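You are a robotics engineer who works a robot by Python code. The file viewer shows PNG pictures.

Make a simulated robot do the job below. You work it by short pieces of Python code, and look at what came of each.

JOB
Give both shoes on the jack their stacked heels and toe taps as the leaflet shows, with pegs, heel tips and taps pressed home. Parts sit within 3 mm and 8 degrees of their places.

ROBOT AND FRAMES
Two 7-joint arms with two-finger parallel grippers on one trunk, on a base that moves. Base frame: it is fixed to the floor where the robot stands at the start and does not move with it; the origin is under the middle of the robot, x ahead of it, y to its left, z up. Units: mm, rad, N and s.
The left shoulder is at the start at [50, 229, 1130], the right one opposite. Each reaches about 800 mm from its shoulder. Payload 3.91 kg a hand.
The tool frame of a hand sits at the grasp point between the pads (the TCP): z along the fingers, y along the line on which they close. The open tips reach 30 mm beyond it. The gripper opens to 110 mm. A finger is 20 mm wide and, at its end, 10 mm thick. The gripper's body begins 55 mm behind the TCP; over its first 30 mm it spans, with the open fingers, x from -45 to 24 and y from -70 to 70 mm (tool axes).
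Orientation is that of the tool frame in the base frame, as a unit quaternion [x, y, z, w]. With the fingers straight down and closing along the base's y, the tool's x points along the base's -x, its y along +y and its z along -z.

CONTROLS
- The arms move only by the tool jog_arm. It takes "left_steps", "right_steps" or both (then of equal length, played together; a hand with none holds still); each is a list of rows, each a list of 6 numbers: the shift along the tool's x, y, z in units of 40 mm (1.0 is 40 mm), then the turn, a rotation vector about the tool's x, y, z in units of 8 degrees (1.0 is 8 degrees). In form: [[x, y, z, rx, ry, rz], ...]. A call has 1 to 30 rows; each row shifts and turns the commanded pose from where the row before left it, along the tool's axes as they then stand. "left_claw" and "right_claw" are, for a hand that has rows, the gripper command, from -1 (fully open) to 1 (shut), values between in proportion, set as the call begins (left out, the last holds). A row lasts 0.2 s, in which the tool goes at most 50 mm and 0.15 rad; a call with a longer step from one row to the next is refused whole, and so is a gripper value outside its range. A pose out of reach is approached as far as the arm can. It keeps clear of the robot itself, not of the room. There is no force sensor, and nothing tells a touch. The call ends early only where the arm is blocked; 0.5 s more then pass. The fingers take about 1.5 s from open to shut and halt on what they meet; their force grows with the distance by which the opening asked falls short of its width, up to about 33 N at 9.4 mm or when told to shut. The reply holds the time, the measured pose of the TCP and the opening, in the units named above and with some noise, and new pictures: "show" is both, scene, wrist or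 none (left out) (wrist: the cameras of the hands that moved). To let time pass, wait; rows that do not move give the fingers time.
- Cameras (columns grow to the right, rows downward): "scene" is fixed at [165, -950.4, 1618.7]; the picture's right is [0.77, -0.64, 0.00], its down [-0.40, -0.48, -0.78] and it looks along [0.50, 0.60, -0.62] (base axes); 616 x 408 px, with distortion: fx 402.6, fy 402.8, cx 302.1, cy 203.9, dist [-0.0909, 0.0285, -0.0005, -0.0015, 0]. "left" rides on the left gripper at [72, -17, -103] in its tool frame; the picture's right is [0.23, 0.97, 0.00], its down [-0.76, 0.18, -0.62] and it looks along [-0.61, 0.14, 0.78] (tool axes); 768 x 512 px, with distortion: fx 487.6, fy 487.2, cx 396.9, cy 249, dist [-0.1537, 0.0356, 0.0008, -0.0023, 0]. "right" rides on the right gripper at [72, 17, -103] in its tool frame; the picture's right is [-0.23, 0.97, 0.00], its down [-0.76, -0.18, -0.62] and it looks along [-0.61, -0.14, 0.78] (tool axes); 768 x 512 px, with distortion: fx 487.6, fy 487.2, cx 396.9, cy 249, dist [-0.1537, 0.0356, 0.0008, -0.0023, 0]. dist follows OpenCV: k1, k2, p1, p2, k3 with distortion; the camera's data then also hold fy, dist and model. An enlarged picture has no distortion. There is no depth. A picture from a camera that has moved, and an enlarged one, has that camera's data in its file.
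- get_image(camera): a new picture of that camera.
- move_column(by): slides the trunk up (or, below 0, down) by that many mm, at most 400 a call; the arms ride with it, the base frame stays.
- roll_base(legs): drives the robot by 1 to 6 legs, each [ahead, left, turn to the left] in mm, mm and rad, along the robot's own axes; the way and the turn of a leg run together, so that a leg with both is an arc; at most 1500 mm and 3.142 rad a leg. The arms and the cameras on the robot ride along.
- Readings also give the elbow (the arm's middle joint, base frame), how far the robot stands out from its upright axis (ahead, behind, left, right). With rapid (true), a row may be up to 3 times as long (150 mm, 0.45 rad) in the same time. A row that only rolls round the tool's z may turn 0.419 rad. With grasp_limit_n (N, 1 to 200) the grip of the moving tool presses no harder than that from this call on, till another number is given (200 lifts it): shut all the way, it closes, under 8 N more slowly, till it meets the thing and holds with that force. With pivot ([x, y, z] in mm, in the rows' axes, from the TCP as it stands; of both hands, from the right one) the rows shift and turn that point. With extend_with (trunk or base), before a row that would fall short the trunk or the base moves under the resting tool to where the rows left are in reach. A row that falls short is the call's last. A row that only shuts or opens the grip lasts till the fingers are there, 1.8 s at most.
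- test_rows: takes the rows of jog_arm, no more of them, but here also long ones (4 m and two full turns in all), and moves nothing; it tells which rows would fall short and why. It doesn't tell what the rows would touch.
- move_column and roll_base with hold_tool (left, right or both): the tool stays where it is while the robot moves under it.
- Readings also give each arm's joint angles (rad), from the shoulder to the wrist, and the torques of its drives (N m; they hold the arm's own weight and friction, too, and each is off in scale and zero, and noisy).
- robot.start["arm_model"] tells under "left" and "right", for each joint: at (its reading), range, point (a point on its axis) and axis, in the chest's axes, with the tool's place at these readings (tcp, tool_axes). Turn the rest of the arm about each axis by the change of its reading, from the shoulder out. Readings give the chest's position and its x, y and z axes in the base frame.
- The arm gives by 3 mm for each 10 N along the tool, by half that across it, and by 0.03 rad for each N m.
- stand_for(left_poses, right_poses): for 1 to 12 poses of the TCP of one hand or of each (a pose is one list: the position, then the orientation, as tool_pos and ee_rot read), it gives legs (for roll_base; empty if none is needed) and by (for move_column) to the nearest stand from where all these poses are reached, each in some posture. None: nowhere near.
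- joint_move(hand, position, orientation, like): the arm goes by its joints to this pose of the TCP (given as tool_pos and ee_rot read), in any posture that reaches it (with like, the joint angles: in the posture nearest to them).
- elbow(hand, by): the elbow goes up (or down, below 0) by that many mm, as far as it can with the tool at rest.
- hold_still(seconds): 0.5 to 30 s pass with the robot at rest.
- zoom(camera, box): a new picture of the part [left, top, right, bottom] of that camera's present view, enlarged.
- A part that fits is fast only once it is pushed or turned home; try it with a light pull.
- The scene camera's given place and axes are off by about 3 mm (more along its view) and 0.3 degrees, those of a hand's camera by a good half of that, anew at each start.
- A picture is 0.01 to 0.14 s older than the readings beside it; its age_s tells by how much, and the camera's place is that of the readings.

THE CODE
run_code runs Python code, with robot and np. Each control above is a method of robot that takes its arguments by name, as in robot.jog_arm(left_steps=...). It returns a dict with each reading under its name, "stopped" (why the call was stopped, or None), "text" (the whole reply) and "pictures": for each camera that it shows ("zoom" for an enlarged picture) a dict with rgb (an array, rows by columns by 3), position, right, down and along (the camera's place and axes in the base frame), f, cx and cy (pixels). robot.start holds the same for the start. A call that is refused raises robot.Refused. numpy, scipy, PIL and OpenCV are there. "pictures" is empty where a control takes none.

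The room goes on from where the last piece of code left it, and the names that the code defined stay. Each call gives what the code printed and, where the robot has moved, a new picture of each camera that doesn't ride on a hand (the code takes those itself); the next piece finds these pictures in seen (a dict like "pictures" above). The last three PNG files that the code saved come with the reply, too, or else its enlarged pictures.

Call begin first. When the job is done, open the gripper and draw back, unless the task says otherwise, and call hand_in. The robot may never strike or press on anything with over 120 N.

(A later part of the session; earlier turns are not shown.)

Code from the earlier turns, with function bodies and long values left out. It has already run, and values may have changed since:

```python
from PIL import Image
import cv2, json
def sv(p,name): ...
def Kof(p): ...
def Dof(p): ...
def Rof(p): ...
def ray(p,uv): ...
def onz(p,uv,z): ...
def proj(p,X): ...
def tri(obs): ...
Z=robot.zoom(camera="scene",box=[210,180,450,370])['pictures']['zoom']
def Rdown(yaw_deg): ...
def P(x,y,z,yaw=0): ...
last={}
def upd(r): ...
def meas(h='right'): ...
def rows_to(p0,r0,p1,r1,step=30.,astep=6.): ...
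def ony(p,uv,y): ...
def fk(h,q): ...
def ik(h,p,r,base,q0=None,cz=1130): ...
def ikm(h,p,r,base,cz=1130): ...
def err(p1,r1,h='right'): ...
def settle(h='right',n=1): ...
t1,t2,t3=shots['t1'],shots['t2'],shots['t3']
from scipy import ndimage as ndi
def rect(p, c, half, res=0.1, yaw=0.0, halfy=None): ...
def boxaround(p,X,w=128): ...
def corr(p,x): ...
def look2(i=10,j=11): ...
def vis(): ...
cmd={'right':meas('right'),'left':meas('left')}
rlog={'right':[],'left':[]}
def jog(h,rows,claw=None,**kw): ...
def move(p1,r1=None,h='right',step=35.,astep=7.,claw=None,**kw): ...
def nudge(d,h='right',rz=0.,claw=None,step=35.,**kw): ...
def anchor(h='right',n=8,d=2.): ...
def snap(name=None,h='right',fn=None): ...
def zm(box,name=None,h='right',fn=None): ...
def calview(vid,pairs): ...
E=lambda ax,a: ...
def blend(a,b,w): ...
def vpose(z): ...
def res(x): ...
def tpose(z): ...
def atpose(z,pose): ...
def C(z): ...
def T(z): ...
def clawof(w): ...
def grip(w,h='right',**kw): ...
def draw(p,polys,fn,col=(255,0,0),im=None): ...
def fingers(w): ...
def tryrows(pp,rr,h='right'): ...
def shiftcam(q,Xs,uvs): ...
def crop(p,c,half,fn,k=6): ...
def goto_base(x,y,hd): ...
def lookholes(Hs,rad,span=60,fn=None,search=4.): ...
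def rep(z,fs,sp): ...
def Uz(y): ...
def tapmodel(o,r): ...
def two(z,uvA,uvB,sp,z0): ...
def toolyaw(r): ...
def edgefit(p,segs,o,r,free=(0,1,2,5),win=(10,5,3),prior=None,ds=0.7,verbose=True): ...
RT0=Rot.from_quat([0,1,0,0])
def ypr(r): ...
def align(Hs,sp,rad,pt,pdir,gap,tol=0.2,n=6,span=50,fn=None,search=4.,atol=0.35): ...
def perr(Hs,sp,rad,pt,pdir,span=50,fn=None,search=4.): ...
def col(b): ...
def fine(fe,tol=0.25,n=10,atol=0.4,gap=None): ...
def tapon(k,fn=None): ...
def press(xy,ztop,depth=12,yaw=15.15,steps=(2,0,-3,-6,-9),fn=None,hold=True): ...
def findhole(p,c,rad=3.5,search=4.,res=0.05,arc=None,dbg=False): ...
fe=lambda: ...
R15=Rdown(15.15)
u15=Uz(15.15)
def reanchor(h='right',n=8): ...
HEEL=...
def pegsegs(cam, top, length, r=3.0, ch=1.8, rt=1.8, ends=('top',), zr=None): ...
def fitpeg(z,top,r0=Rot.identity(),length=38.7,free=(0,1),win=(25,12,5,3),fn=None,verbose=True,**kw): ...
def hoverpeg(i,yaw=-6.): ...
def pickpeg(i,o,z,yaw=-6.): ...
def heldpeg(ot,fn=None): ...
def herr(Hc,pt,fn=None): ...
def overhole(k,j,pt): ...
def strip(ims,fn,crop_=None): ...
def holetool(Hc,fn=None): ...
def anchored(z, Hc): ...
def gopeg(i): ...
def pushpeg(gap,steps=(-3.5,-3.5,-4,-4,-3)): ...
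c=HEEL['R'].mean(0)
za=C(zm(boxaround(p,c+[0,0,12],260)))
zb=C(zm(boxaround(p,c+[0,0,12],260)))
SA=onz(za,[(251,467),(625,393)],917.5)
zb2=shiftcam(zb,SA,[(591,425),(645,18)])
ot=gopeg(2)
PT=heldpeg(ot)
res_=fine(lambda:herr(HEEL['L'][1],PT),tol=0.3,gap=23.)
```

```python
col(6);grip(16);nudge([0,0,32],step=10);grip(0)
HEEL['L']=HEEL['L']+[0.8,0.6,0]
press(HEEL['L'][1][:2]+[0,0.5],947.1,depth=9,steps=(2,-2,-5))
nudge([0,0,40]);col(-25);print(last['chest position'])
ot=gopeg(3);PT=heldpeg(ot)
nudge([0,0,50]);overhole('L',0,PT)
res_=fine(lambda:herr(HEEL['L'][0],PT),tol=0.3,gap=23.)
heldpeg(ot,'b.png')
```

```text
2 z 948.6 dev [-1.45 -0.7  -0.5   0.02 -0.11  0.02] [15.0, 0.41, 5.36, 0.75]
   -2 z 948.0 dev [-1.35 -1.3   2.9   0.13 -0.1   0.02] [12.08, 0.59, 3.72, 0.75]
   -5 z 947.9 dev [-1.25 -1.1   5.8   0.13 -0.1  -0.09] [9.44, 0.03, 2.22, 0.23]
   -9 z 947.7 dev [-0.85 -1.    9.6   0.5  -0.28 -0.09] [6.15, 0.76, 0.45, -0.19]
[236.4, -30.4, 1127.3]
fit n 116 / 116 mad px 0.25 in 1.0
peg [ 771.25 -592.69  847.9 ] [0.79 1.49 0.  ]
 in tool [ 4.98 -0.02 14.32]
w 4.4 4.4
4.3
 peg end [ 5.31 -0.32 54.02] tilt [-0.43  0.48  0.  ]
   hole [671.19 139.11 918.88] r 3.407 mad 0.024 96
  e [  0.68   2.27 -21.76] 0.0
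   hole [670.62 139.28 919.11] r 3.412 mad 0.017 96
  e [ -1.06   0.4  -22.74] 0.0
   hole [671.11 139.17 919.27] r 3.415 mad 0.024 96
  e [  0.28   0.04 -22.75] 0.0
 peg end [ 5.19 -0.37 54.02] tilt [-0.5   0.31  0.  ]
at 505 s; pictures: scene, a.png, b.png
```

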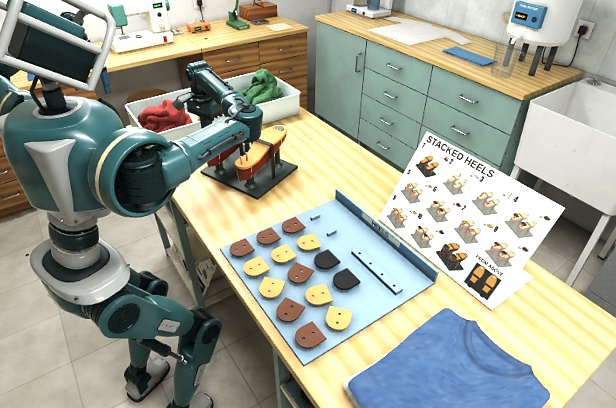

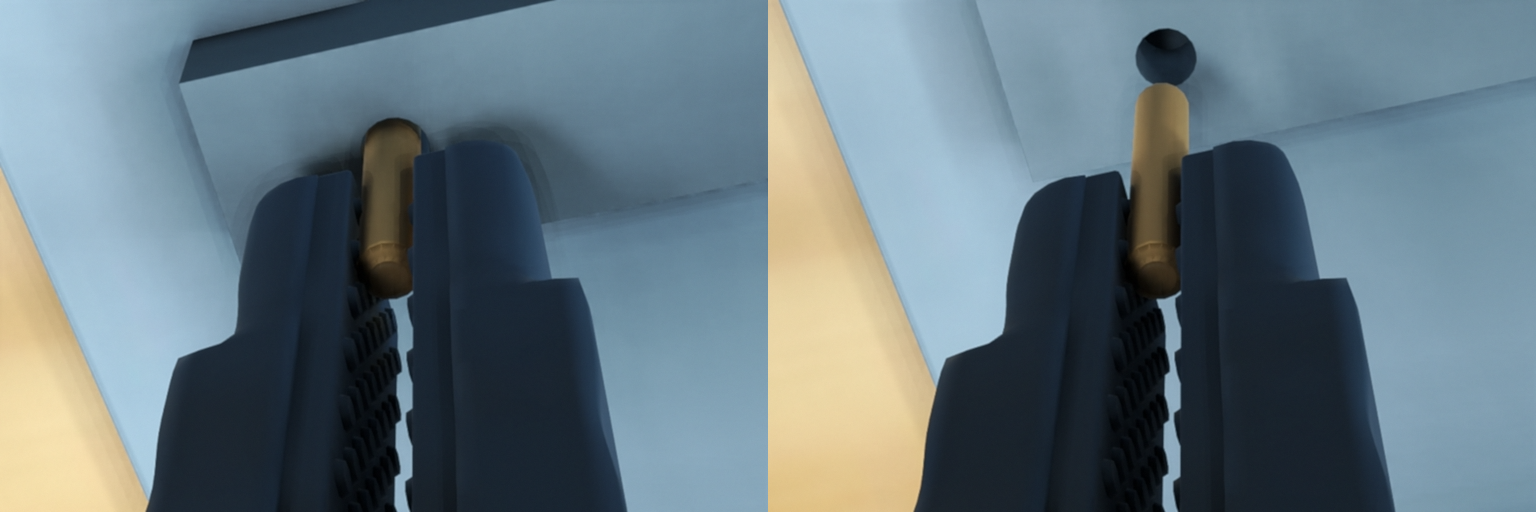

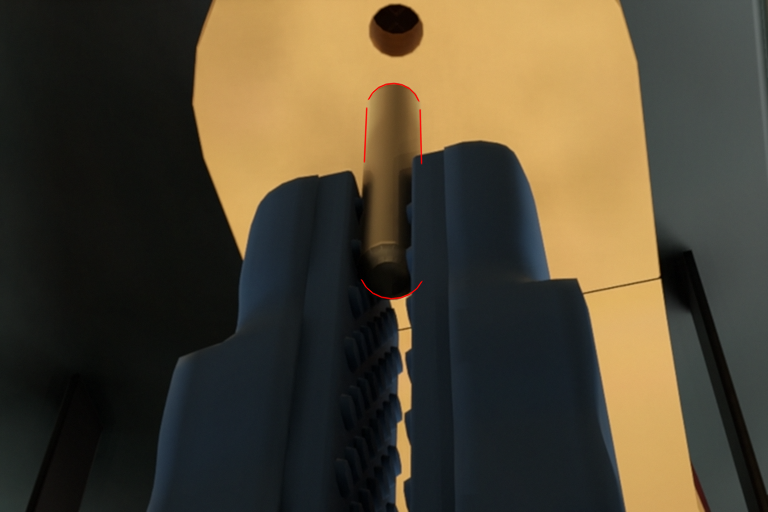

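```python
pushpeg(-res_[0][2],steps=(-3.5,-3.5,-4,-4,-3,-2.5))
col(6);grip(16);col(15);nudge([0,0,17],step=10);grip(0)
press(HEEL['L'][0][:2]+[0.5,1.0],947.5,depth=9,steps=(2,-2,-5))
grip(70);c=HEEL['L'].mean(0)
move(c+[0,0,78],R15);settle();p=C(snap());za=C(zm(boxaround(p,c+[0,0,12],260)));sv(za,'b.png')
move(c+[0,0,78],Rdown(-55));settle();p=C(snap());zb=C(zm(boxaround(p,c+[0,0,12],260)));sv(zb,'c.png')
```

```text
1.5 dev [ 0.69 -4.65 -1.41] z 970.7 dT -0.2
5.0 dev [ 0.49 -3.85 -0.31] z 968.3 dT -1.3
9.0 dev [ 0.99 -3.65  0.59] z 965.2 dT -3.5
13.0 dev [ 0.89 -2.95  1.09] z 961.7 dT -3.6
16.0 dev [ 0.99 -2.95  2.59] z 960.2 dT -5.3
18.5 dev [-1.31 -3.55  4.79] z 959.9 dT -6.5
   2 z 946.7 dev [-0.25 -3.1  -2.8   0.11  0.02  0.02] [14.41, 0.78, 5.46, 0.72]
   -2 z 946.5 dev [-0.25 -3.    1.    0.24 -0.08  0.02] [10.67, 0.65, 3.39, 0.63]
   -5 z 948.0 dev [-1.15 -3.1   5.5   0.48 -0.17 -0.09] [8.63, 0.89, 2.08, 0.52]
   -9 z 947.8 dev [-1.65 -2.6   9.3   0.48 -0.17 -0.2 ] [5.99, 0.34, 0.24, -0.16]
at 526 s; pictures: scene, a.png, b.png, c.png
```

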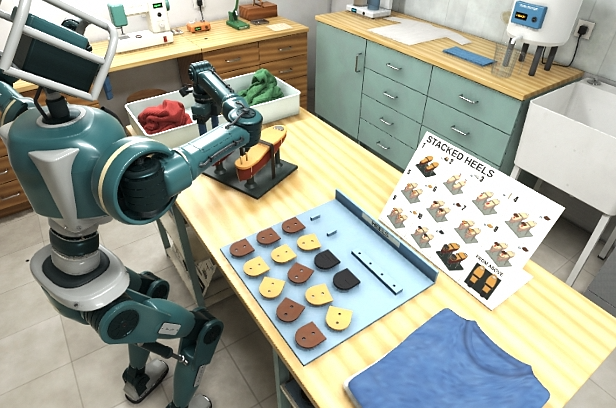

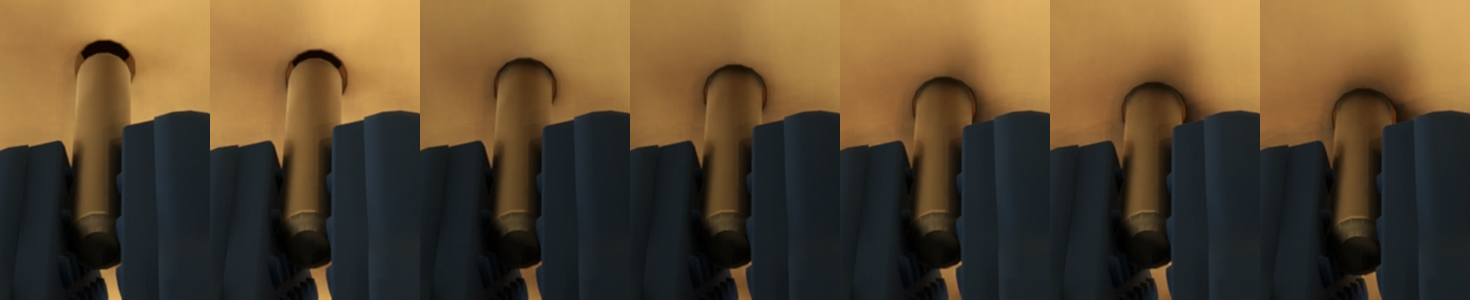

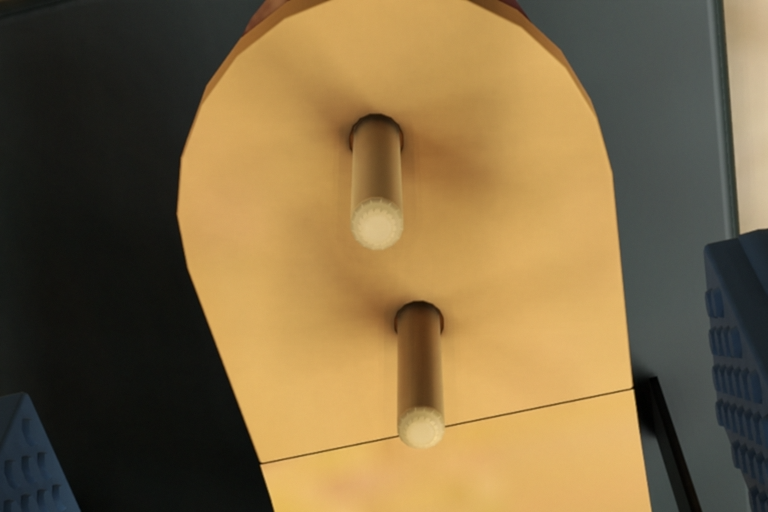

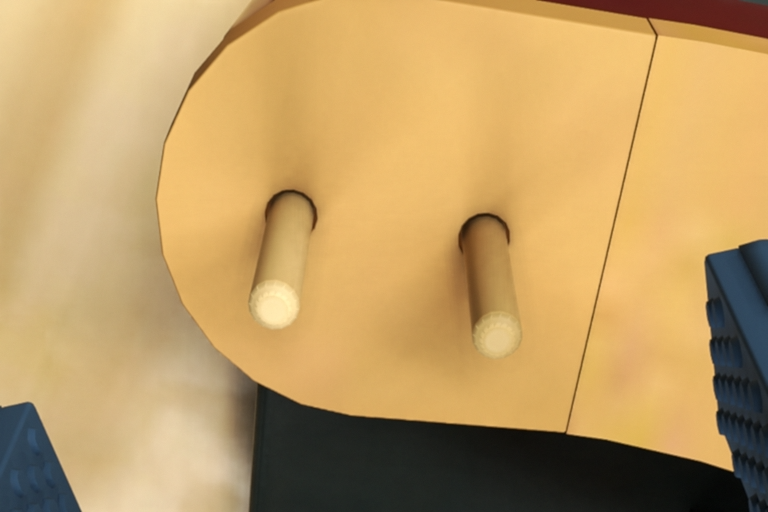

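```python
SA=onz(za,[(261,463),(633,388)],917.5);print(np.linalg.norm(SA[0]-SA[1]),u15.inv().apply(SA-c))
zb2=shiftcam(zb,SA,[(566,432),(657,35)])
for ua,ub in [((377.5,225),(274,305)),((421.5,428),(497,335))]:
    X,e=tri([(za,ua),(zb2,ub)]);print(u15.inv().apply(X-c),e)
print(np.mean(rlog['right'][-12:],0))
move([690,100,1040],R15);move([700,-200,1040],Rdown(0),claw=-1)
rr=Rdown(-10)*E('y',-25);pp=[700,-540,1080]
if tryrows(pp,rr):
    move(pp,rr);settle();p=C(snap(fn='a.png'))
```

```text
56.38228186066505 [[ 31.18 -26.54   0.  ]
 [ 31.23  29.85   0.  ]]
shift [0.4  1.15 0.18] [-0.08  0.12  0.17 -0.18]
[-12.41   1.92  29.06] [0.09727022310752066, 0.09727022310761563]
[14.21  1.29 29.03] [0.07682148284707015, 0.0768214828469649]
[-0.88 -2.51  0.77  0.14 -0.02 -0.08]
at 533 s; pictures: scene, a.png
```

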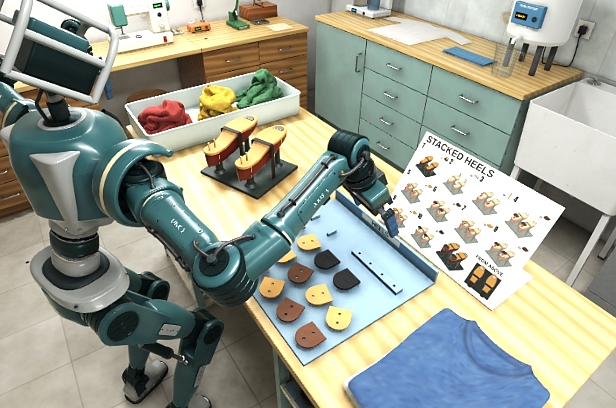

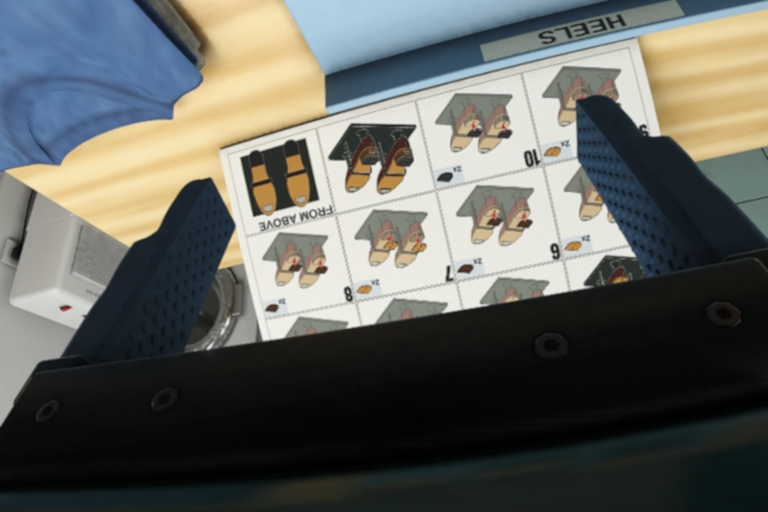

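```python
def up(z,fn): Image.fromarray(np.asarray(z['rgb']).astype(np.uint8)).rotate(180).save(fn)
up(zm([310,110,438,205]),'a.png');up(zm([240,170,600,330]),'b.png');up(zm([420,60,600,180]),'c.png')
```

```text
at 533 s; pictures: a.png, b.png, c.png
```

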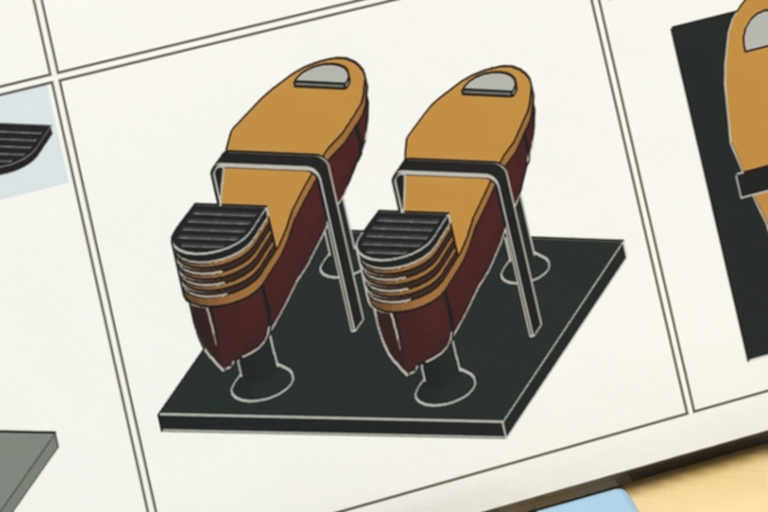

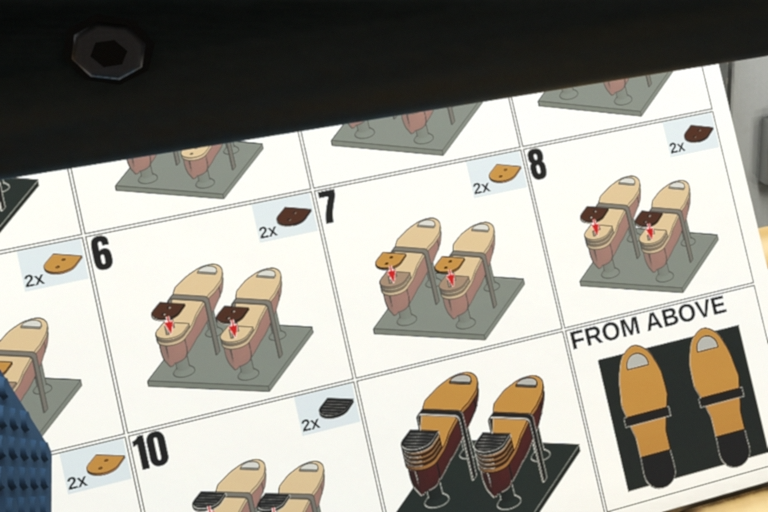

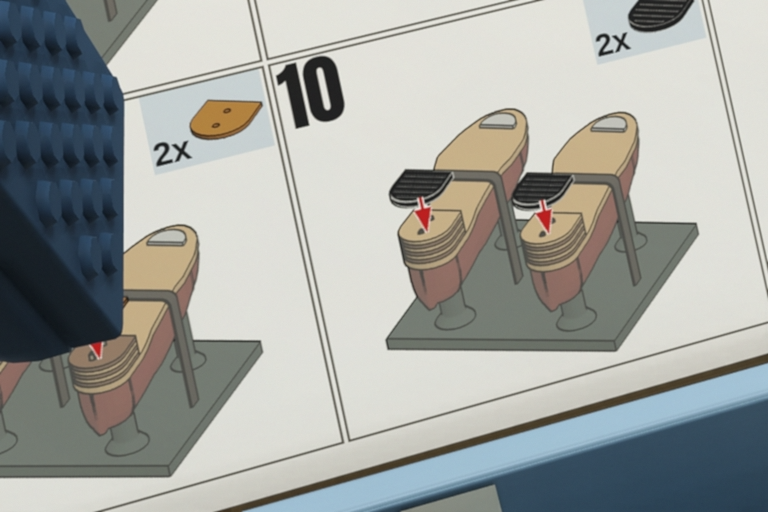

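```python
move([680,-350,1050],Rdown(0))
goto_base(160,0,18);anchor(n=10)
print(last['chest position'])
def lift0(a,b):
    a=onz(C3,a,823.8);b=onz(C3,b,823.8);d=b-a;return [(a+b)/2,np.degrees(np.arctan2(d[1],d[0]))]
C3=atpose(t3,(t3['tcp'][0],t3['tcp'][1]))
LF={}
LF['B1']=lift0((220,80),(235,114));LF['B2']=lift0((332,52),(357,82));LF['T1']=lift0((456,27),(486,51));LF['T2']=lift0((257,190),(286,206));LF['T3']=lift0((376,161),(376,191));LF['B3']=lift0((479,142),(496,166));LF['B4']=lift0((712,97),(707,130));LF['T4']=lift0((604,213),(594,238))
def liftZ(a,b):
    a=onz(Z,a,823.8);b=onz(Z,b,823.8);d=b-a;return [(a+b)/2,np.degrees(np.arctan2(d[1],d[0]))]
off=LF['B4'][0]-liftZ((163,123),(181,116))[0];print(off)
for n,a_,b_ in [('B5',(107,147),(124,140)),('B6',(216,100),(232,93)),('T5',(138,187),(156,180)),('T6',(195,160),(212,152))]:
    LF[n]=liftZ(a_,b_);LF[n][0]+=off
for n in LF:
    print(n,LF[n][0],round(LF[n][1],1),ikm('right',LF[n][0]+[0,0,28],Rdown(LF[n][1]),(160,0,18)))
```

```text
None [156.5, 5.7, 0.307] [622.3, -291.9, 1047.8] [328.3, 468.0, 1117.4]
anchor [-0.73 -0.02  0.27  0.11  0.    0.34] [0.81 0.59 0.5  0.   0.   0.  ]
[159.0, 6.4, 1142.9]
[-6.11 -1.54  0.  ]
B1 [ 505.6  -564.57  823.8 ] -5.7 (array([ 1.17,  2.09, -1.7 ,  1.68,  1.73, -1.08, -0.04]), np.float64(0.004301747883675536))
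B2 [ 514.25 -481.13  823.8 ] 17.8 (array([ 0.94,  2.07, -1.54,  1.95,  1.67, -0.98, -0.14]), np.float64(0.004949197786235286))
T1 [ 523.08 -398.04  823.8 ] 34.8 (array([-0.53,  0.71,  0.82,  2.15,  0.97, -2.  , -0.41]), np.float64(0.002966073876436158))
T2 [ 589.6  -573.92  823.8 ] 35.0 (array([ 0.85,  1.84, -1.4 ,  1.4 ,  1.87, -1.09, -0.8 ]), np.float64(0.005710030144547512))
T3 [ 598.43 -490.67  823.8 ] -20.5 (array([-0.21,  0.82,  0.77,  1.67,  0.81, -2.  ,  0.21]), np.float64(0.0021433937691895232))
B3 [ 607.21 -407.16  823.8 ] 17.9 (array([-0.19,  0.83,  0.58,  1.86,  0.89, -2.  , -0.16]), np.float64(0.002374163770818458))
B4 [ 624.31 -240.96  823.8 ] -6.9 (array([ 0.16,  0.84, -0.02,  2.02,  0.94, -2.  ,  0.81]), np.float64(0.0014878329699686329))
T4 [ 700.58 -332.64  823.8 ] -23.7 (array([ 0.31,  0.8 ,  0.13,  1.61,  0.78, -2.  ,  0.67]), np.float64(0.0011119808289738718))
B5 [ 539.94 -230.26  823.8 ] -8.1 (array([-0.13,  0.86,  0.11,  2.33,  0.99, -2.  ,  0.99]), np.float64(0.002206601484857258))
B6 [ 708.09 -249.94  823.8 ] -6.4 (array([ 0.44,  0.74, -0.11,  1.66,  0.8 , -2.  ,  0.58]), np.float64(0.0009683264707785466))
T5 [ 531.24 -315.32  823.8 ] -11.4 (array([-0.41,  0.78,  0.54,  2.28,  0.98, -2.  ,  0.72]), np.float64(0.002474765007953016))
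T6 [ 614.9  -323.11  823.8 ] -6.2 (array([-0.07,  0.85,  0.31,  1.98,  0.93, -2.  ,  0.54]), np.float64(0.001926155701500001))
at 542 s; pictures: scene
```

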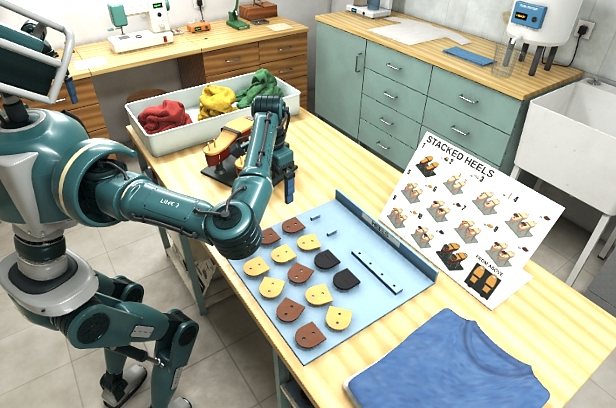

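```python
def holesof(c,yaw): return c+Uz(yaw).apply([[-13,0,0],[13,0,0]])
def seelift(n,fn=None,search=6.):
    c,yaw=LF[n];p=C(snap());dist=np.linalg.norm(c-p['position']);z=C(zm(boxaround(p,c,max(128,487*125/dist))))
    if fn: sv(z,fn)
    Hs=holesof(c,yaw);fs=[findhole(z,hh,3.5,search,res=0.06) for hh in Hs]
    if any(f is None for f in fs): print(n,'no holes');return None
    hh=np.array([f[0] for f in fs]);d=hh[1]-hh[0]
    return z,hh,np.degrees(np.arctan2(d[1],d[0])),np.linalg.norm(d),[f[1] for f in fs]
tiles={}
for pp,names in [([640,-290,1010],['B6','T4']),([570,-285,1010],['B4','T6']),([500,-280,1010],['B5','T5']),([490,-440,1010],['T1','B2']),([560,-450,1010],['B3','T3']),([550,-575,1010],['T2']),([470,-565,1010],['B1'])]:
    if not tryrows(pp,Rdown(-6)): continue
    move(pp,Rdown(-6));settle()
    for n in names:
        r=seelift(n)
        if r is None: continue
        z,hh,yaw,sp,rs=r;print(n,hh.mean(0),round(yaw,2),round(sp,2),np.round(rs,2))
        LF[n]=[hh.mean(0),yaw];k=sp/26
        tiles[n]=rect(z,hh.mean(0),40*k,0.25*k,yaw)[0][:319,:319]
names=sorted(tiles);Image.fromarray(np.vstack([np.hstack([tiles[n] for n in names[i:i+4]]) for i in range(0,12,4)])).save('a.png');print(names)
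```

```text
B6 [ 711.75 -249.33  823.8 ] -6.13 25.96 [3.46 3.46]
T4 [ 702.72 -332.72  823.8 ] -21.2 25.98 [3.47 3.46]
B4 [ 626.86 -239.21  823.8 ] -6.09 25.96 [3.45 3.46]
T6 [ 617.88 -322.68  823.8 ] -6.11 25.98 [3.48 3.47]
B5 [ 543.83 -230.29  823.8 ] -6.03 26.02 [3.46 3.46]
T5 [ 534.87 -313.89  823.8 ] -6.07 26.01 [3.48 3.48]
T1 [ 524.73 -397.48  823.8 ] 33.9 26.05 [3.48 3.47]
B2 [ 515.83 -481.24  823.8 ] 18.91 26.05 [3.47 3.47]
B3 [ 608.68 -407.4   823.8 ] 18.95 25.99 [3.46 3.47]
T3 [ 599.69 -490.96  823.8 ] -21.1 26.04 [3.49 3.48]
T2 [ 589.72 -573.63  823.8 ] 33.88 25.95 [3.48 3.47]
B1 [ 506.41 -563.74  823.8 ] -6.11 25.94 [3.46 3.46]
['B1', 'B2', 'B3', 'B4', 'B5', 'B6', 'T1', 'T2', 'T3', 'T4', 'T5', 'T6']
at 552 s; pictures: scene, a.png
```

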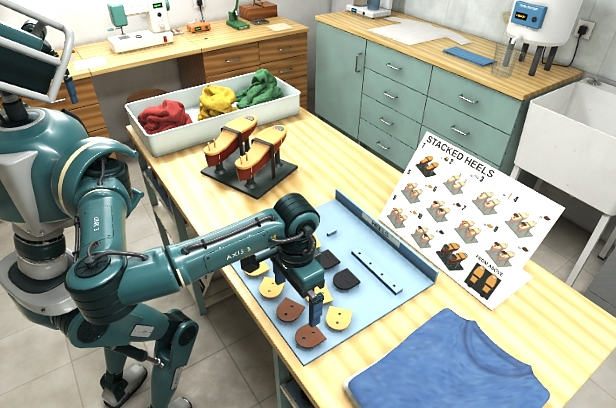

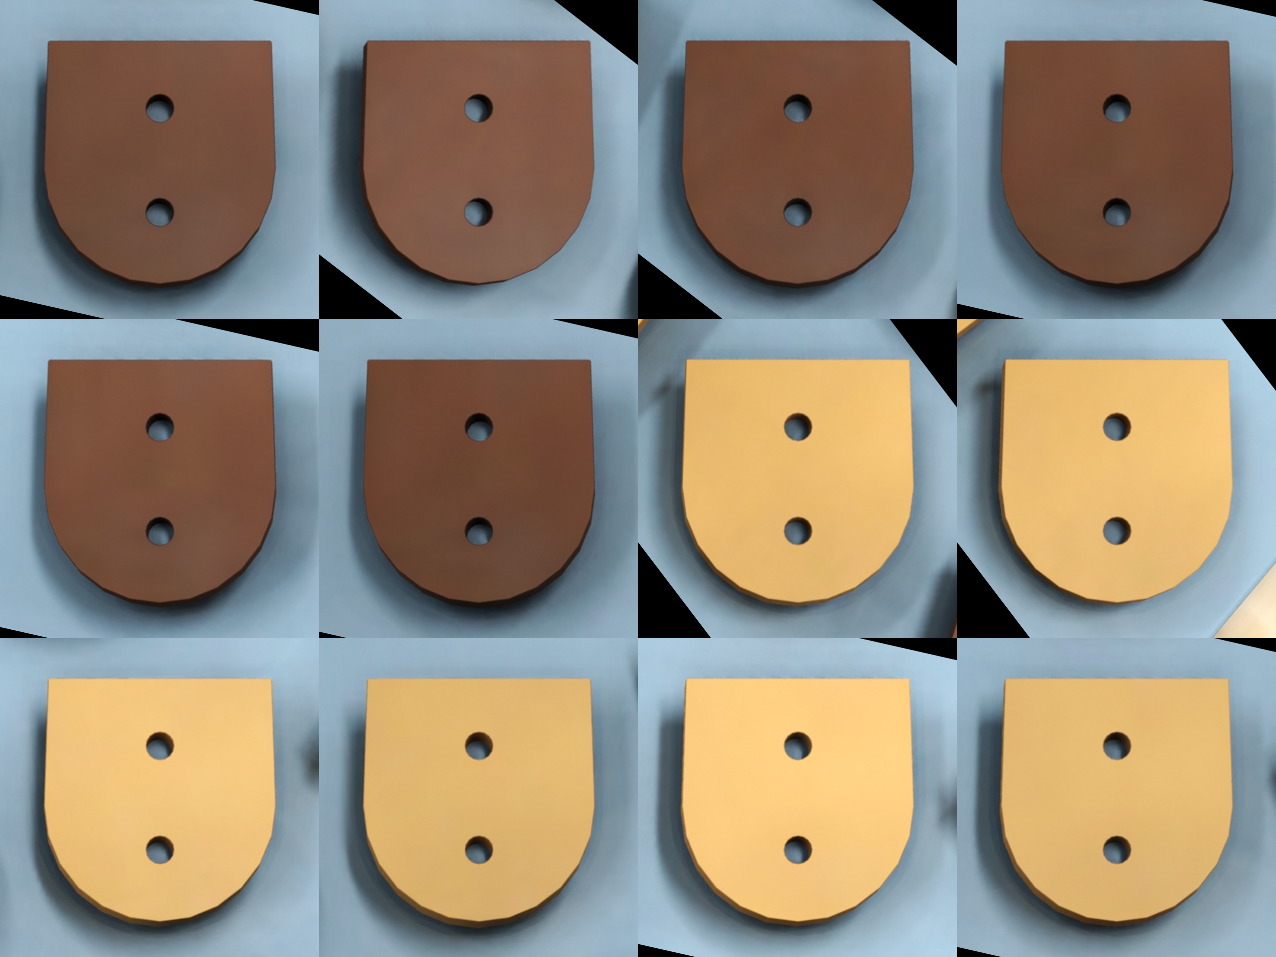

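```python
th=np.radians(np.linspace(90,270,13))
LOUT=np.r_[[[29.8,27.9,0]],np.c_[-2+28.8*np.cos(th),28.8*np.sin(th),np.zeros(13)],[[29.8,-27.9,0]],[[29.8,27.9,0]]]
TIPS={'K1':[np.array([693,-417,825.]),-6.],'K2':[np.array([684,-500,825.]),-6.]}
def dense(P,n=12): return np.vstack([np.linspace(P[i],P[i+1],n) for i in range(len(P)-1)])
def room(n,w=66,D=None):
    allp={**LF,**TIPS};c,y=allp[n];best=(99,None)
    F=np.vstack([dense(np.array([[10,s*w/2,0],[10,s*(w/2+11),0],[-10,s*(w/2+11),0],[-10,s*w/2,0],[10,s*w/2,0]])) for s in (1,-1)]);F=c+Uz(y).apply(F)
    for m,(c2,y2) in allp.items():
        if m==n or m in used: continue
        poly=(c2+Uz(y2).apply(LOUT))[:,:2].astype(np.float32)
        d=min(-cv2.pointPolygonTest(poly,(float(a),float(b)),True) for a,b,_ in F)
        if d<best[0]: best=(round(d,1),m)
    return best
used=set()
for n in LF: print(n,room(n))
LB=[225,30,560,290]
def intool(pred,sp=26.,rad=3.47,search=3.,box=None,fn=None):
    z=T(zm([315,105,475,245] if box is None else box))
    # work in a z-up copy of the tool frame
    q=atpose(z,(np.zeros(3),RT0))
    P=RT0.apply(pred);fs=[findhole(q,hh,rad,search) for hh in P]
    if fn: sv(z,fn)
    if any(f is None for f in fs): print('no holes in tool');return None
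    hh=np.array([f[0] for f in fs]);o=q['position'];k=sp/np.linalg.norm(hh[1]-hh[0]);h2=o+(hh-o)*k
    return RT0.inv().apply(h2),[f[1]*k for f in fs]
def picklift(n,zt=24.):
    c,yaw=LF[n];p,r=cmd['right']
    if p[1]>-200: move([p[0],p[1],1030],r);move([660,-200,1010],Rdown(5),claw=clawof(66))
    move(c+[0,0,zt+80],Rdown(yaw),claw=clawof(66));move(c+[0,0,zt+25],Rdown(yaw));settle()
    z,fs=lookholes(holesof(c,yaw),3.47,span=70,search=4.)
    hh=np.array([f[0] for f in fs]);d=hh[1]-hh[0];o=z['position'];h2=o+(hh-o)*26/np.linalg.norm(d);a=np.degrees(np.arctan2(d[1],d[0]))-toolyaw(z['pose'][1])
    d=h2.mean(0)+[0,0,zt]-z['pose'][0];print(' corr',d,round(a,2))
    nudge([d[0],d[1],d[2]+12],rz=a);nudge([0,0,-12],step=6);settle()
    pred=np.array([[13,0,zt],[-13,0,zt]]);h,_=intool(pred);print(' before',h.mean(0))
    e=h.mean(0)-[0,0,zt]
    if abs(e[1])>1.0 or abs(e[2])>0.8 or abs(e[0])>2:
        nudge(cmd['right'][1].apply(e));settle();h,_=intool(pred);print(' before',h.mean(0))
    grip(61);w=grip(0,grasp_limit_n=200);nudge([0,0,16],step=6);settle()
    h,rs=intool(h);d=h[1]-h[0];print(' held',h.mean(0),'yaw',np.degrees(np.arctan2(d[1],-d[0])).round(2),'r',np.round(rs,3),'w',w,last['right_grip_width'])
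    used.add(n);return h
HH_=picklift('B6');sv(zm(LB),'a.png')
```

```text
B1 (9.5, 'B2')
B2 (10.5, 'B1')
T1 (8.2, 'B2')
T2 (18.1, 'B1')
T3 (1.6, 'T2')
B3 (12.3, 'T3')
B4 (11.2, 'T6')
T4 (10.1, 'B6')
B5 (11.3, 'T5')
B6 (10.6, 'T4')
T5 (0.3, 'T1')
T6 (5.1, 'B3')
 corr [  1.09  -0.04 -24.58] -0.24
 before [ 0.37 -0.79 25.22]
 before [-0.21 -0.08 23.71]
 held [-0.24 -0.04 23.64] yaw 0.21 r [3.51 3.51] w 56.7 56.7
at 562 s; pictures: scene, a.png
```

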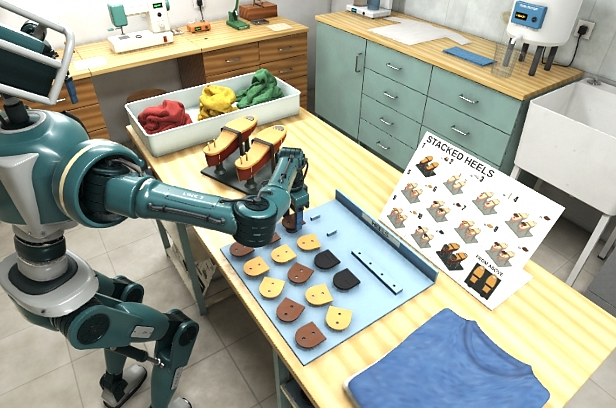

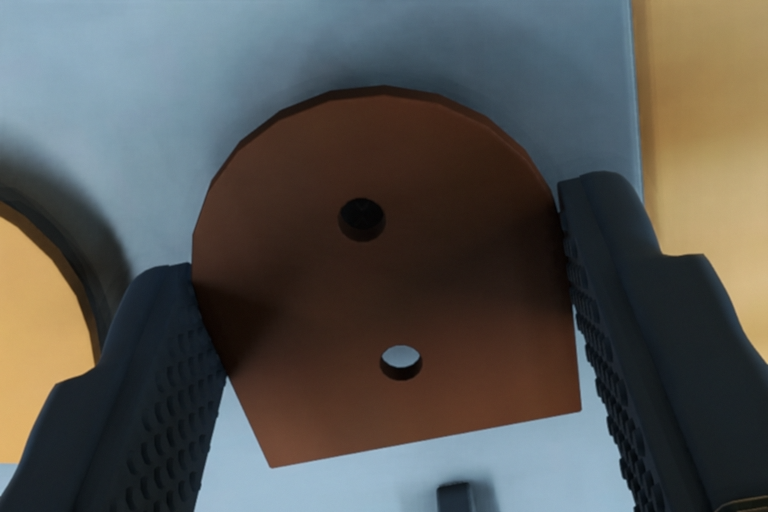

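```python
PEGT={'R':HEEL['R'].mean(0)+u15.apply([[-12.15,0.23,29.5],[13.37,-0.3,29.5]]),'L':HEEL['L'].mean(0)+u15.apply([[-12.4,1.3,29.5],[14.2,0.7,29.5]])}
print(PEGT,np.mean(rlog['right'][-8:],0))
TH=4.2
def carry(k,h,gap=8.):
    p,r=cmd['right'];move([p[0],p[1],max(p[2],1010)],r,step=30)
    d=h[1]-h[0];ya=np.degrees(np.arctan2(d[1],-d[0]));D=PEGT[k][1]-PEGT[k][0];yaw=np.degrees(np.arctan2(D[1],D[0]))-ya
    rr=Rdown(yaw);t=PEGT[k].mean(0)-rr.apply(h.mean(0))+[0,0,TH]
    move([680,-170,1020],Rdown(10));move(t+[0,0,45],rr);move(t+[0,0,gap],rr,step=12);settle()
carry('R',HH_);print(rlog['right'][-1],last['right_joint angles'])
sv(zm([225,0,560,260]),'a.png');sv(zm([340,105,440,235]),'b.png')
```

```text
{'R': array([[708.41,  -1.05, 947.  ],
       [733.18,   5.1 , 947.  ]]), 'L': array([[671.39, 139.41, 947.  ],
       [697.22, 145.79, 947.  ]])} [-0.1   1.6   0.25 -0.04  0.12 -0.06]
[ 0.54  0.29  0.26 -0.01  0.11  0.15] [1.492, 0.578, -1.358, 1.429, 1.482, -1.73, 0.906]
at 568 s; pictures: scene, a.png, b.png
```

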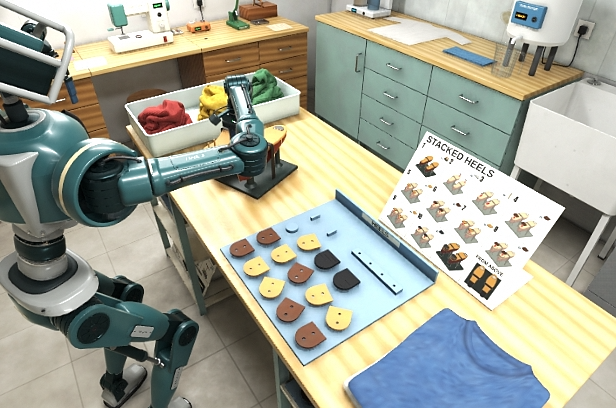

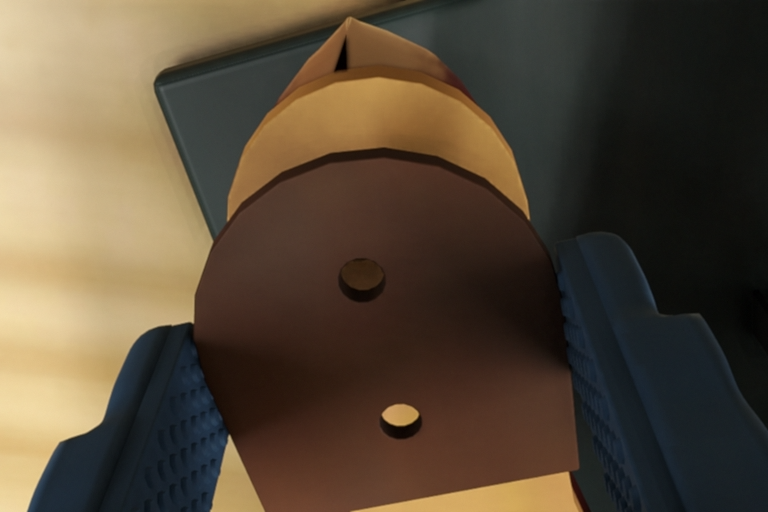

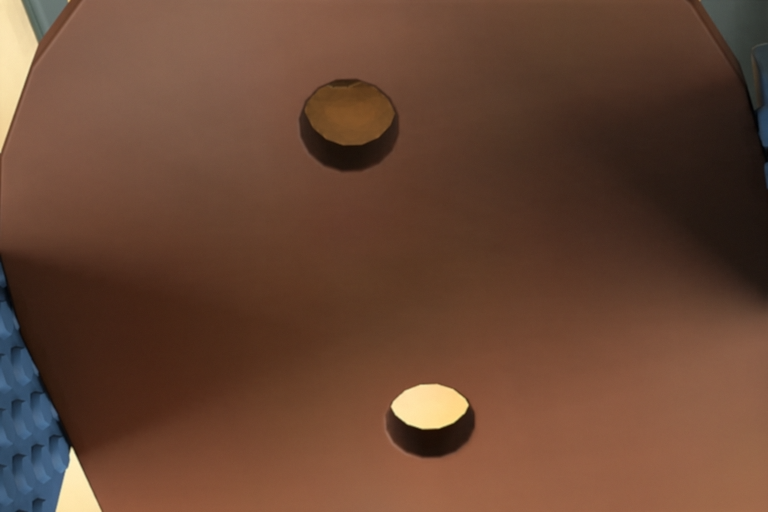

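```python
def circ(c,r,n=32):
    t=np.linspace(0,2*np.pi,n+1);return c+np.c_[r*np.cos(t),r*np.sin(t),0*t]
def gam(z,g=0.55):
    q=dict(z);a=np.asarray(z['rgb']).astype(float);q['rgb']=(255*(a/a.max())**g).astype(np.uint8);return q
def show(k,fn1='a.png',fn2='b.png'):
    z=C(zm([225,0,560,223]));draw(z,[HEEL[k].mean(0)+u15.apply(LOUT[1:14]),HEEL[k].mean(0)+u15.apply(LOUT[3:12])-[0,0,6]],fn1,(0,255,0))
    z2=C(zm([340,105,440,235]));im=draw(gam(z2),[circ(p_-[0,0,1.8],3) for p_ in PEGT[k]],None,(0,255,0));strip([gam(z2)['rgb'],im],fn2,(250,30,550,480));return z,z2
nudge([0,0,-6],step=3);settle();print(rlog['right'][-1]);z,z2=show('R')
```

```text
[ 1.34  0.09 -0.44  0.1   0.13  0.15]
at 569 s; pictures: scene, a.png, b.png
```

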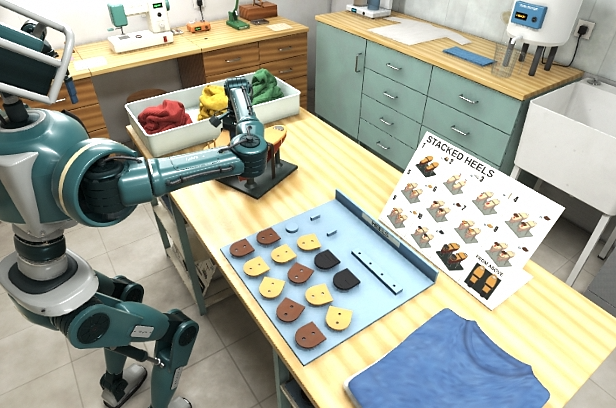

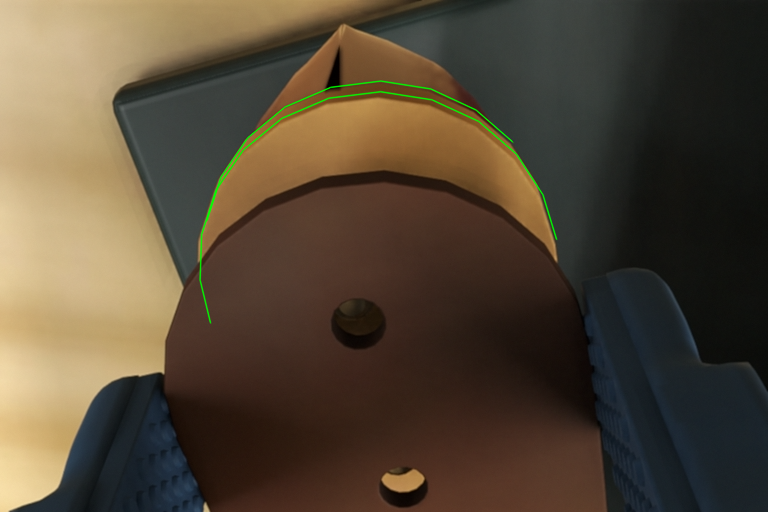

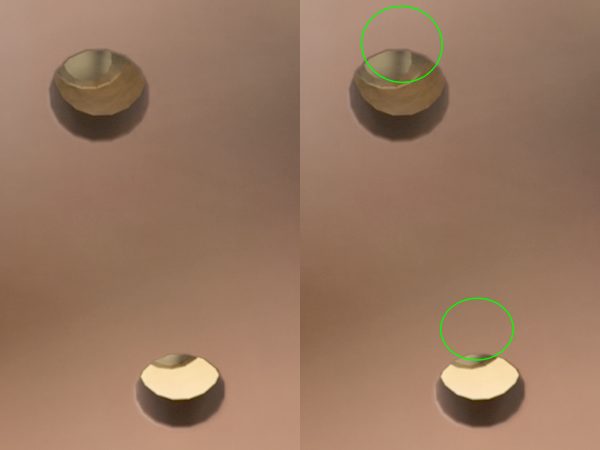

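```python
def pegsthrough(h,zpeg_tool,guess=None,fn=None,search=2.2):
    """h: held part's hole centres (top) in tool; returns the pegs' xy at tool depth zpeg_tool (peg top)"""
    z=zm([340,105,440,235]);q=atpose(z,(np.zeros(3),RT0));o=q['position'];out=[];ims=[];res=0.05
    for j in range(2):
        H=RT0.apply(h[j]);zs=-(zpeg_tool+1.8);c=np.r_[H[:2],zs]
        im,X=rect(q,c,7.,res);f=np.log(ndi.gaussian_filter(im.astype(float),(1.5,1.5,0)).sum(-1)+30)
        m=np.ones(f.shape,bool)
        for zz in (H[2],H[2]-TH-0.2):
            Y=o+(X-o)*((zz-o[2])/(zs-o[2]));m&=np.linalg.norm(Y[...,:2]-H[:2],axis=-1)<3.47-0.35
        gy,gx=np.gradient(f);gy=gy*m;gx=gx*m
        n=int(3.4/res);yy,xx=np.mgrid[-n:n+1,-n:n+1];rr=np.hypot(xx,yy)+1e-9;ring=np.exp(-0.5*((rr*res-2.97)/0.08)**2)*(yy/rr<0.1)
        sc=np.abs(cv2.filter2D(gx,-1,ring*xx/rr,borderType=0)+cv2.filter2D(gy,-1,ring*yy/rr,borderType=0))
        sc[np.linalg.norm(X[...,:2]-H[:2],axis=-1)>search]=0
        i=np.unravel_index(sc.argmax(),sc.shape);P_=X[i].copy();P_[2]=-zpeg_tool;out.append(RT0.inv().apply(P_))
        v=(255*(im/im.max())**0.55).astype(np.uint8)[::-1,::-1].copy();N=v.shape[0]-1
        w=v.copy();cv2.circle(w,(int(N-i[1]),int(N-i[0])),int(3/res),(0,255,0),1);ims+=[v[40:240,50:230],w[40:240,50:230]]
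    if fn: strip(ims,fn)
    return np.array(out),np.hstack(ims)
def outline(k,fn=None,free=(0,1,2)):
    z=C(zm([260,0,520,173]));c=HEEL[k].mean(0)
    sg=[(LOUT[i],LOUT[i+1]) for i in range(3,12)]
    o,r=edgefit(z,sg,c+u15.apply([1,0,0]),u15,free=(0,1),win=(14,7,4),verbose=False);o,r=edgefit(z,sg,o,r,free=free,win=(4,3))
    if fn: draw(z,[o+r.apply(LOUT[3:13])],fn,(0,255,0))
    tp,tr=z['pose'];return tr.inv().apply(o-tp),o
ot_,ow=outline('R','a.png');print(ot_,ow,HH_.mean(0))
P_,_=pegsthrough(HH_,ot_[2]-29.4,fn='b.png');print(P_-HH_)
```

```text
fit n 86 / 90 mad px 0.25 in 0.95
[ 0.69 -0.39 57.52] [720.63   1.62 919.1 ] [-0.24 -0.04 23.64]
[[ 0.73 -0.83  4.48]
 [ 1.18 -0.62  4.48]]
at 569 s; pictures: a.png, b.png
```

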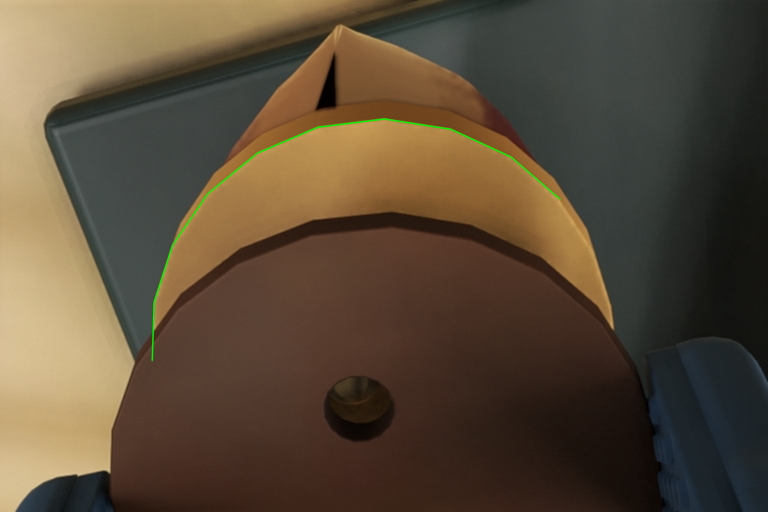

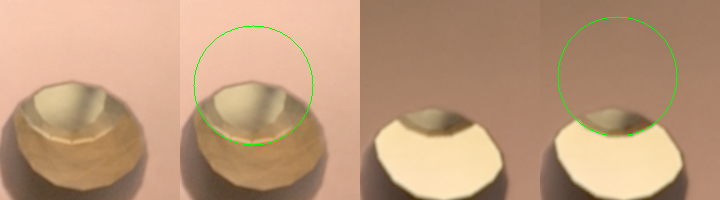

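```python
c=HEEL['L'].mean(0)
fs=[]
for uv in [(376.5,140),(419.5,323)]:
    f=findhole(za,onz(za,uv,917.5),3.38,1.0);print(None if f is None else (u15.inv().apply(f[0]-c),f[1:]))
sg=[(LOUT[i],LOUT[i+1]) for i in range(0,14)]+[(LOUT[14],LOUT[15])]
o,r=edgefit(za,sg,c+u15.apply([1.3,1.6,0]),u15,free=(0,1,2,5),win=(5,3));print(u15.inv().apply(o-c),r.as_euler('xyz',degrees=True))
im=draw(za,[o+r.apply(LOUT)],'a.png',(0,255,0))
# lift's own outline and thickness in the hand
z=T(zm(LB));o,r=edgefit(z,[(LOUT[i],LOUT[i+1]) for i in [0,2,3,4,5,6,7,8,9,10,11,13,14]],HH_.mean(0),RT0*Uz(0.21),free=(0,1,2,5),win=(3,2));print(o,ypr(r),HH_.mean(0))
z=T(zm([340,105,440,235]));q=atpose(z,(np.zeros(3),RT0))
for t_ in (3.8,4,4.2,4.4,4.6):
    H=RT0.apply(HH_[1])-[0,0,t_];print(t_,proj(q,H+[3.47,0,0]))
sv(z,'b.png')
```

```text
(array([-12.05,   1.48,  -0.  ]), (np.float64(3.5248718343743715), np.float64(0.03759271361051049), np.int64(65)))
(array([14.25,  1.48,  0.  ]), (np.float64(3.5546152985046664), np.float64(0.022295139131728803), np.int64(67)))
fit n 252 / 289 mad px 0.34 in 0.81
[0.23 1.7  2.36] [ 0.    0.   15.24]
fit n 256 / 269 mad px 0.26 in 0.97
[-0.05 -0.09 23.43] [0.   0.   0.44] [-0.24 -0.04 23.64]
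3.8 [438.44 429.04]
4 [438.41 427.66]
4.2 [438.38 426.29]
4.4 [438.35 424.92]
4.6 [438.32 423.56]
at 569 s; pictures: a.png, b.png
```

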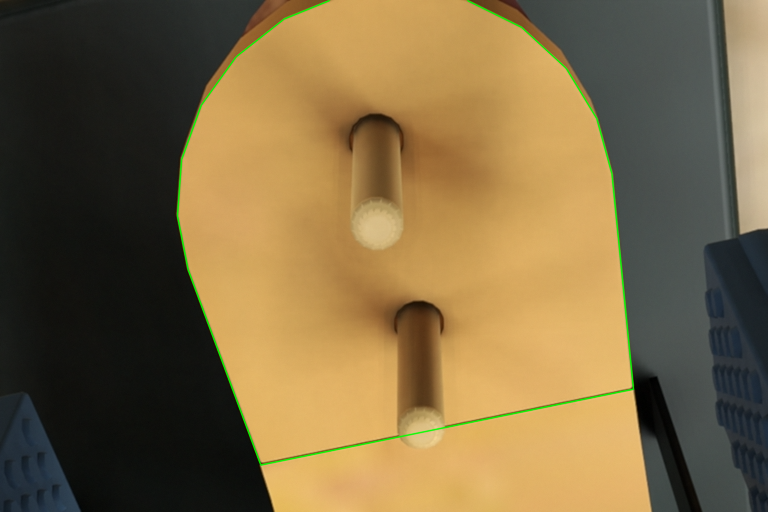

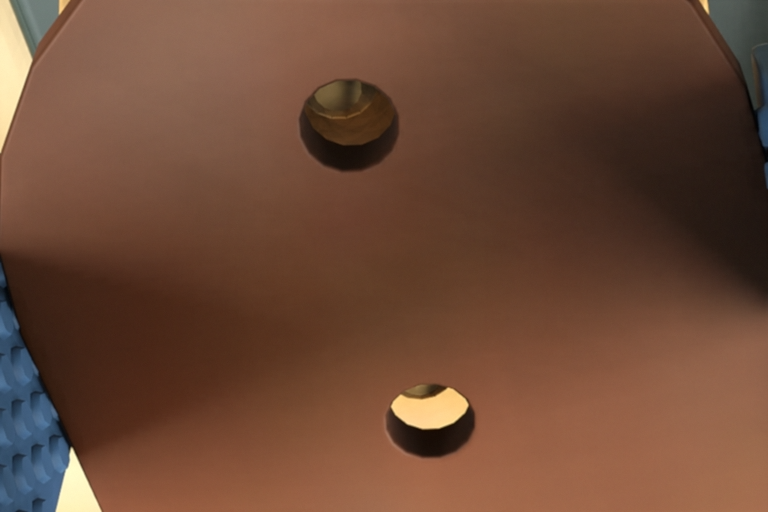

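```python
TH=4.0
ZPEG={'R':948.1,'L':948.1}
for k in 'RL': PEGT[k][:,2]=ZPEG[k]
lastim={}
def lerr(k,h):
    tp,tr=tpose(snap());zt=tp[2]-ZPEG[k]
    P_,im=pegsthrough(h,zt);lastim['t']=im
    e=tr.apply((P_-h).mean(0));e[2]=-(zt-h[:,2].mean()-TH)
    d=P_[1]-P_[0];dh=h[1]-h[0];a=np.degrees(np.arctan2(d[1],-d[0])-np.arctan2(dh[1],-dh[0]))
    lastim['w']=tp+tr.apply(P_);lastim['sp']=np.linalg.norm(d)
    return e,a
def fine2(k,h,tol=0.4,n=8,gap=1.0):
    for i in range(n):
        e,a=lerr(k,h);print('  e',e,round(a,2),'sp',round(lastim['sp'],2));gz=e[2]+gap
        if (np.linalg.norm(e[:2])<tol and abs(a)<1.0 and abs(gz)<1.3) or i==n-1: return e,a
        kk=0.9 if np.linalg.norm(e[:2])>0.9 else 0.65
        nudge([e[0]*kk,e[1]*kk,4],rz=a*0.7 if abs(a)>0.8 else 0);nudge([0,0,-4+(gz*0.7 if abs(gz)>0.8 else 0)]);settle()
e,a=fine2('R',HH_);Image.fromarray(lastim['t']).save('b.png')
def sink(total,steps=(4,4)):
    ims=[];t0=last['right_joint torques'][0];done=0
    for b in list(steps)+[total-sum(steps)]:
        if b<0.6: continue
        col(-b);done+=b;dT=last['right_joint torques'][0]-t0;ims.append(zm([340,105,440,235])['rgb']);print('  sunk',round(done,1),'dev',rlog['right'][-1][:3],'dT',round(dT,1))
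        if dT<-3.0: print('  resistance');break
    return ims,done
if np.linalg.norm(e[:2])<0.6:
    ims,done=sink(-e[2]+10);strip(ims,'a.png',(250,30,550,512))
```

```text
e [-0.53 -0.97 -0.88] 0.45 sp 25.65
  e [ 0.29 -0.27 -1.58] 0.67 sp 25.7
  sunk 4 dev [-0.48  1.66  0.36] dT -0.2
  sunk 8 dev [-0.18 -0.04  1.06] dT 0.0
  sunk 11.6 dev [ 0.12 -0.44  0.64] dT 0.8
at 573 s; pictures: scene, b.png, a.png
```

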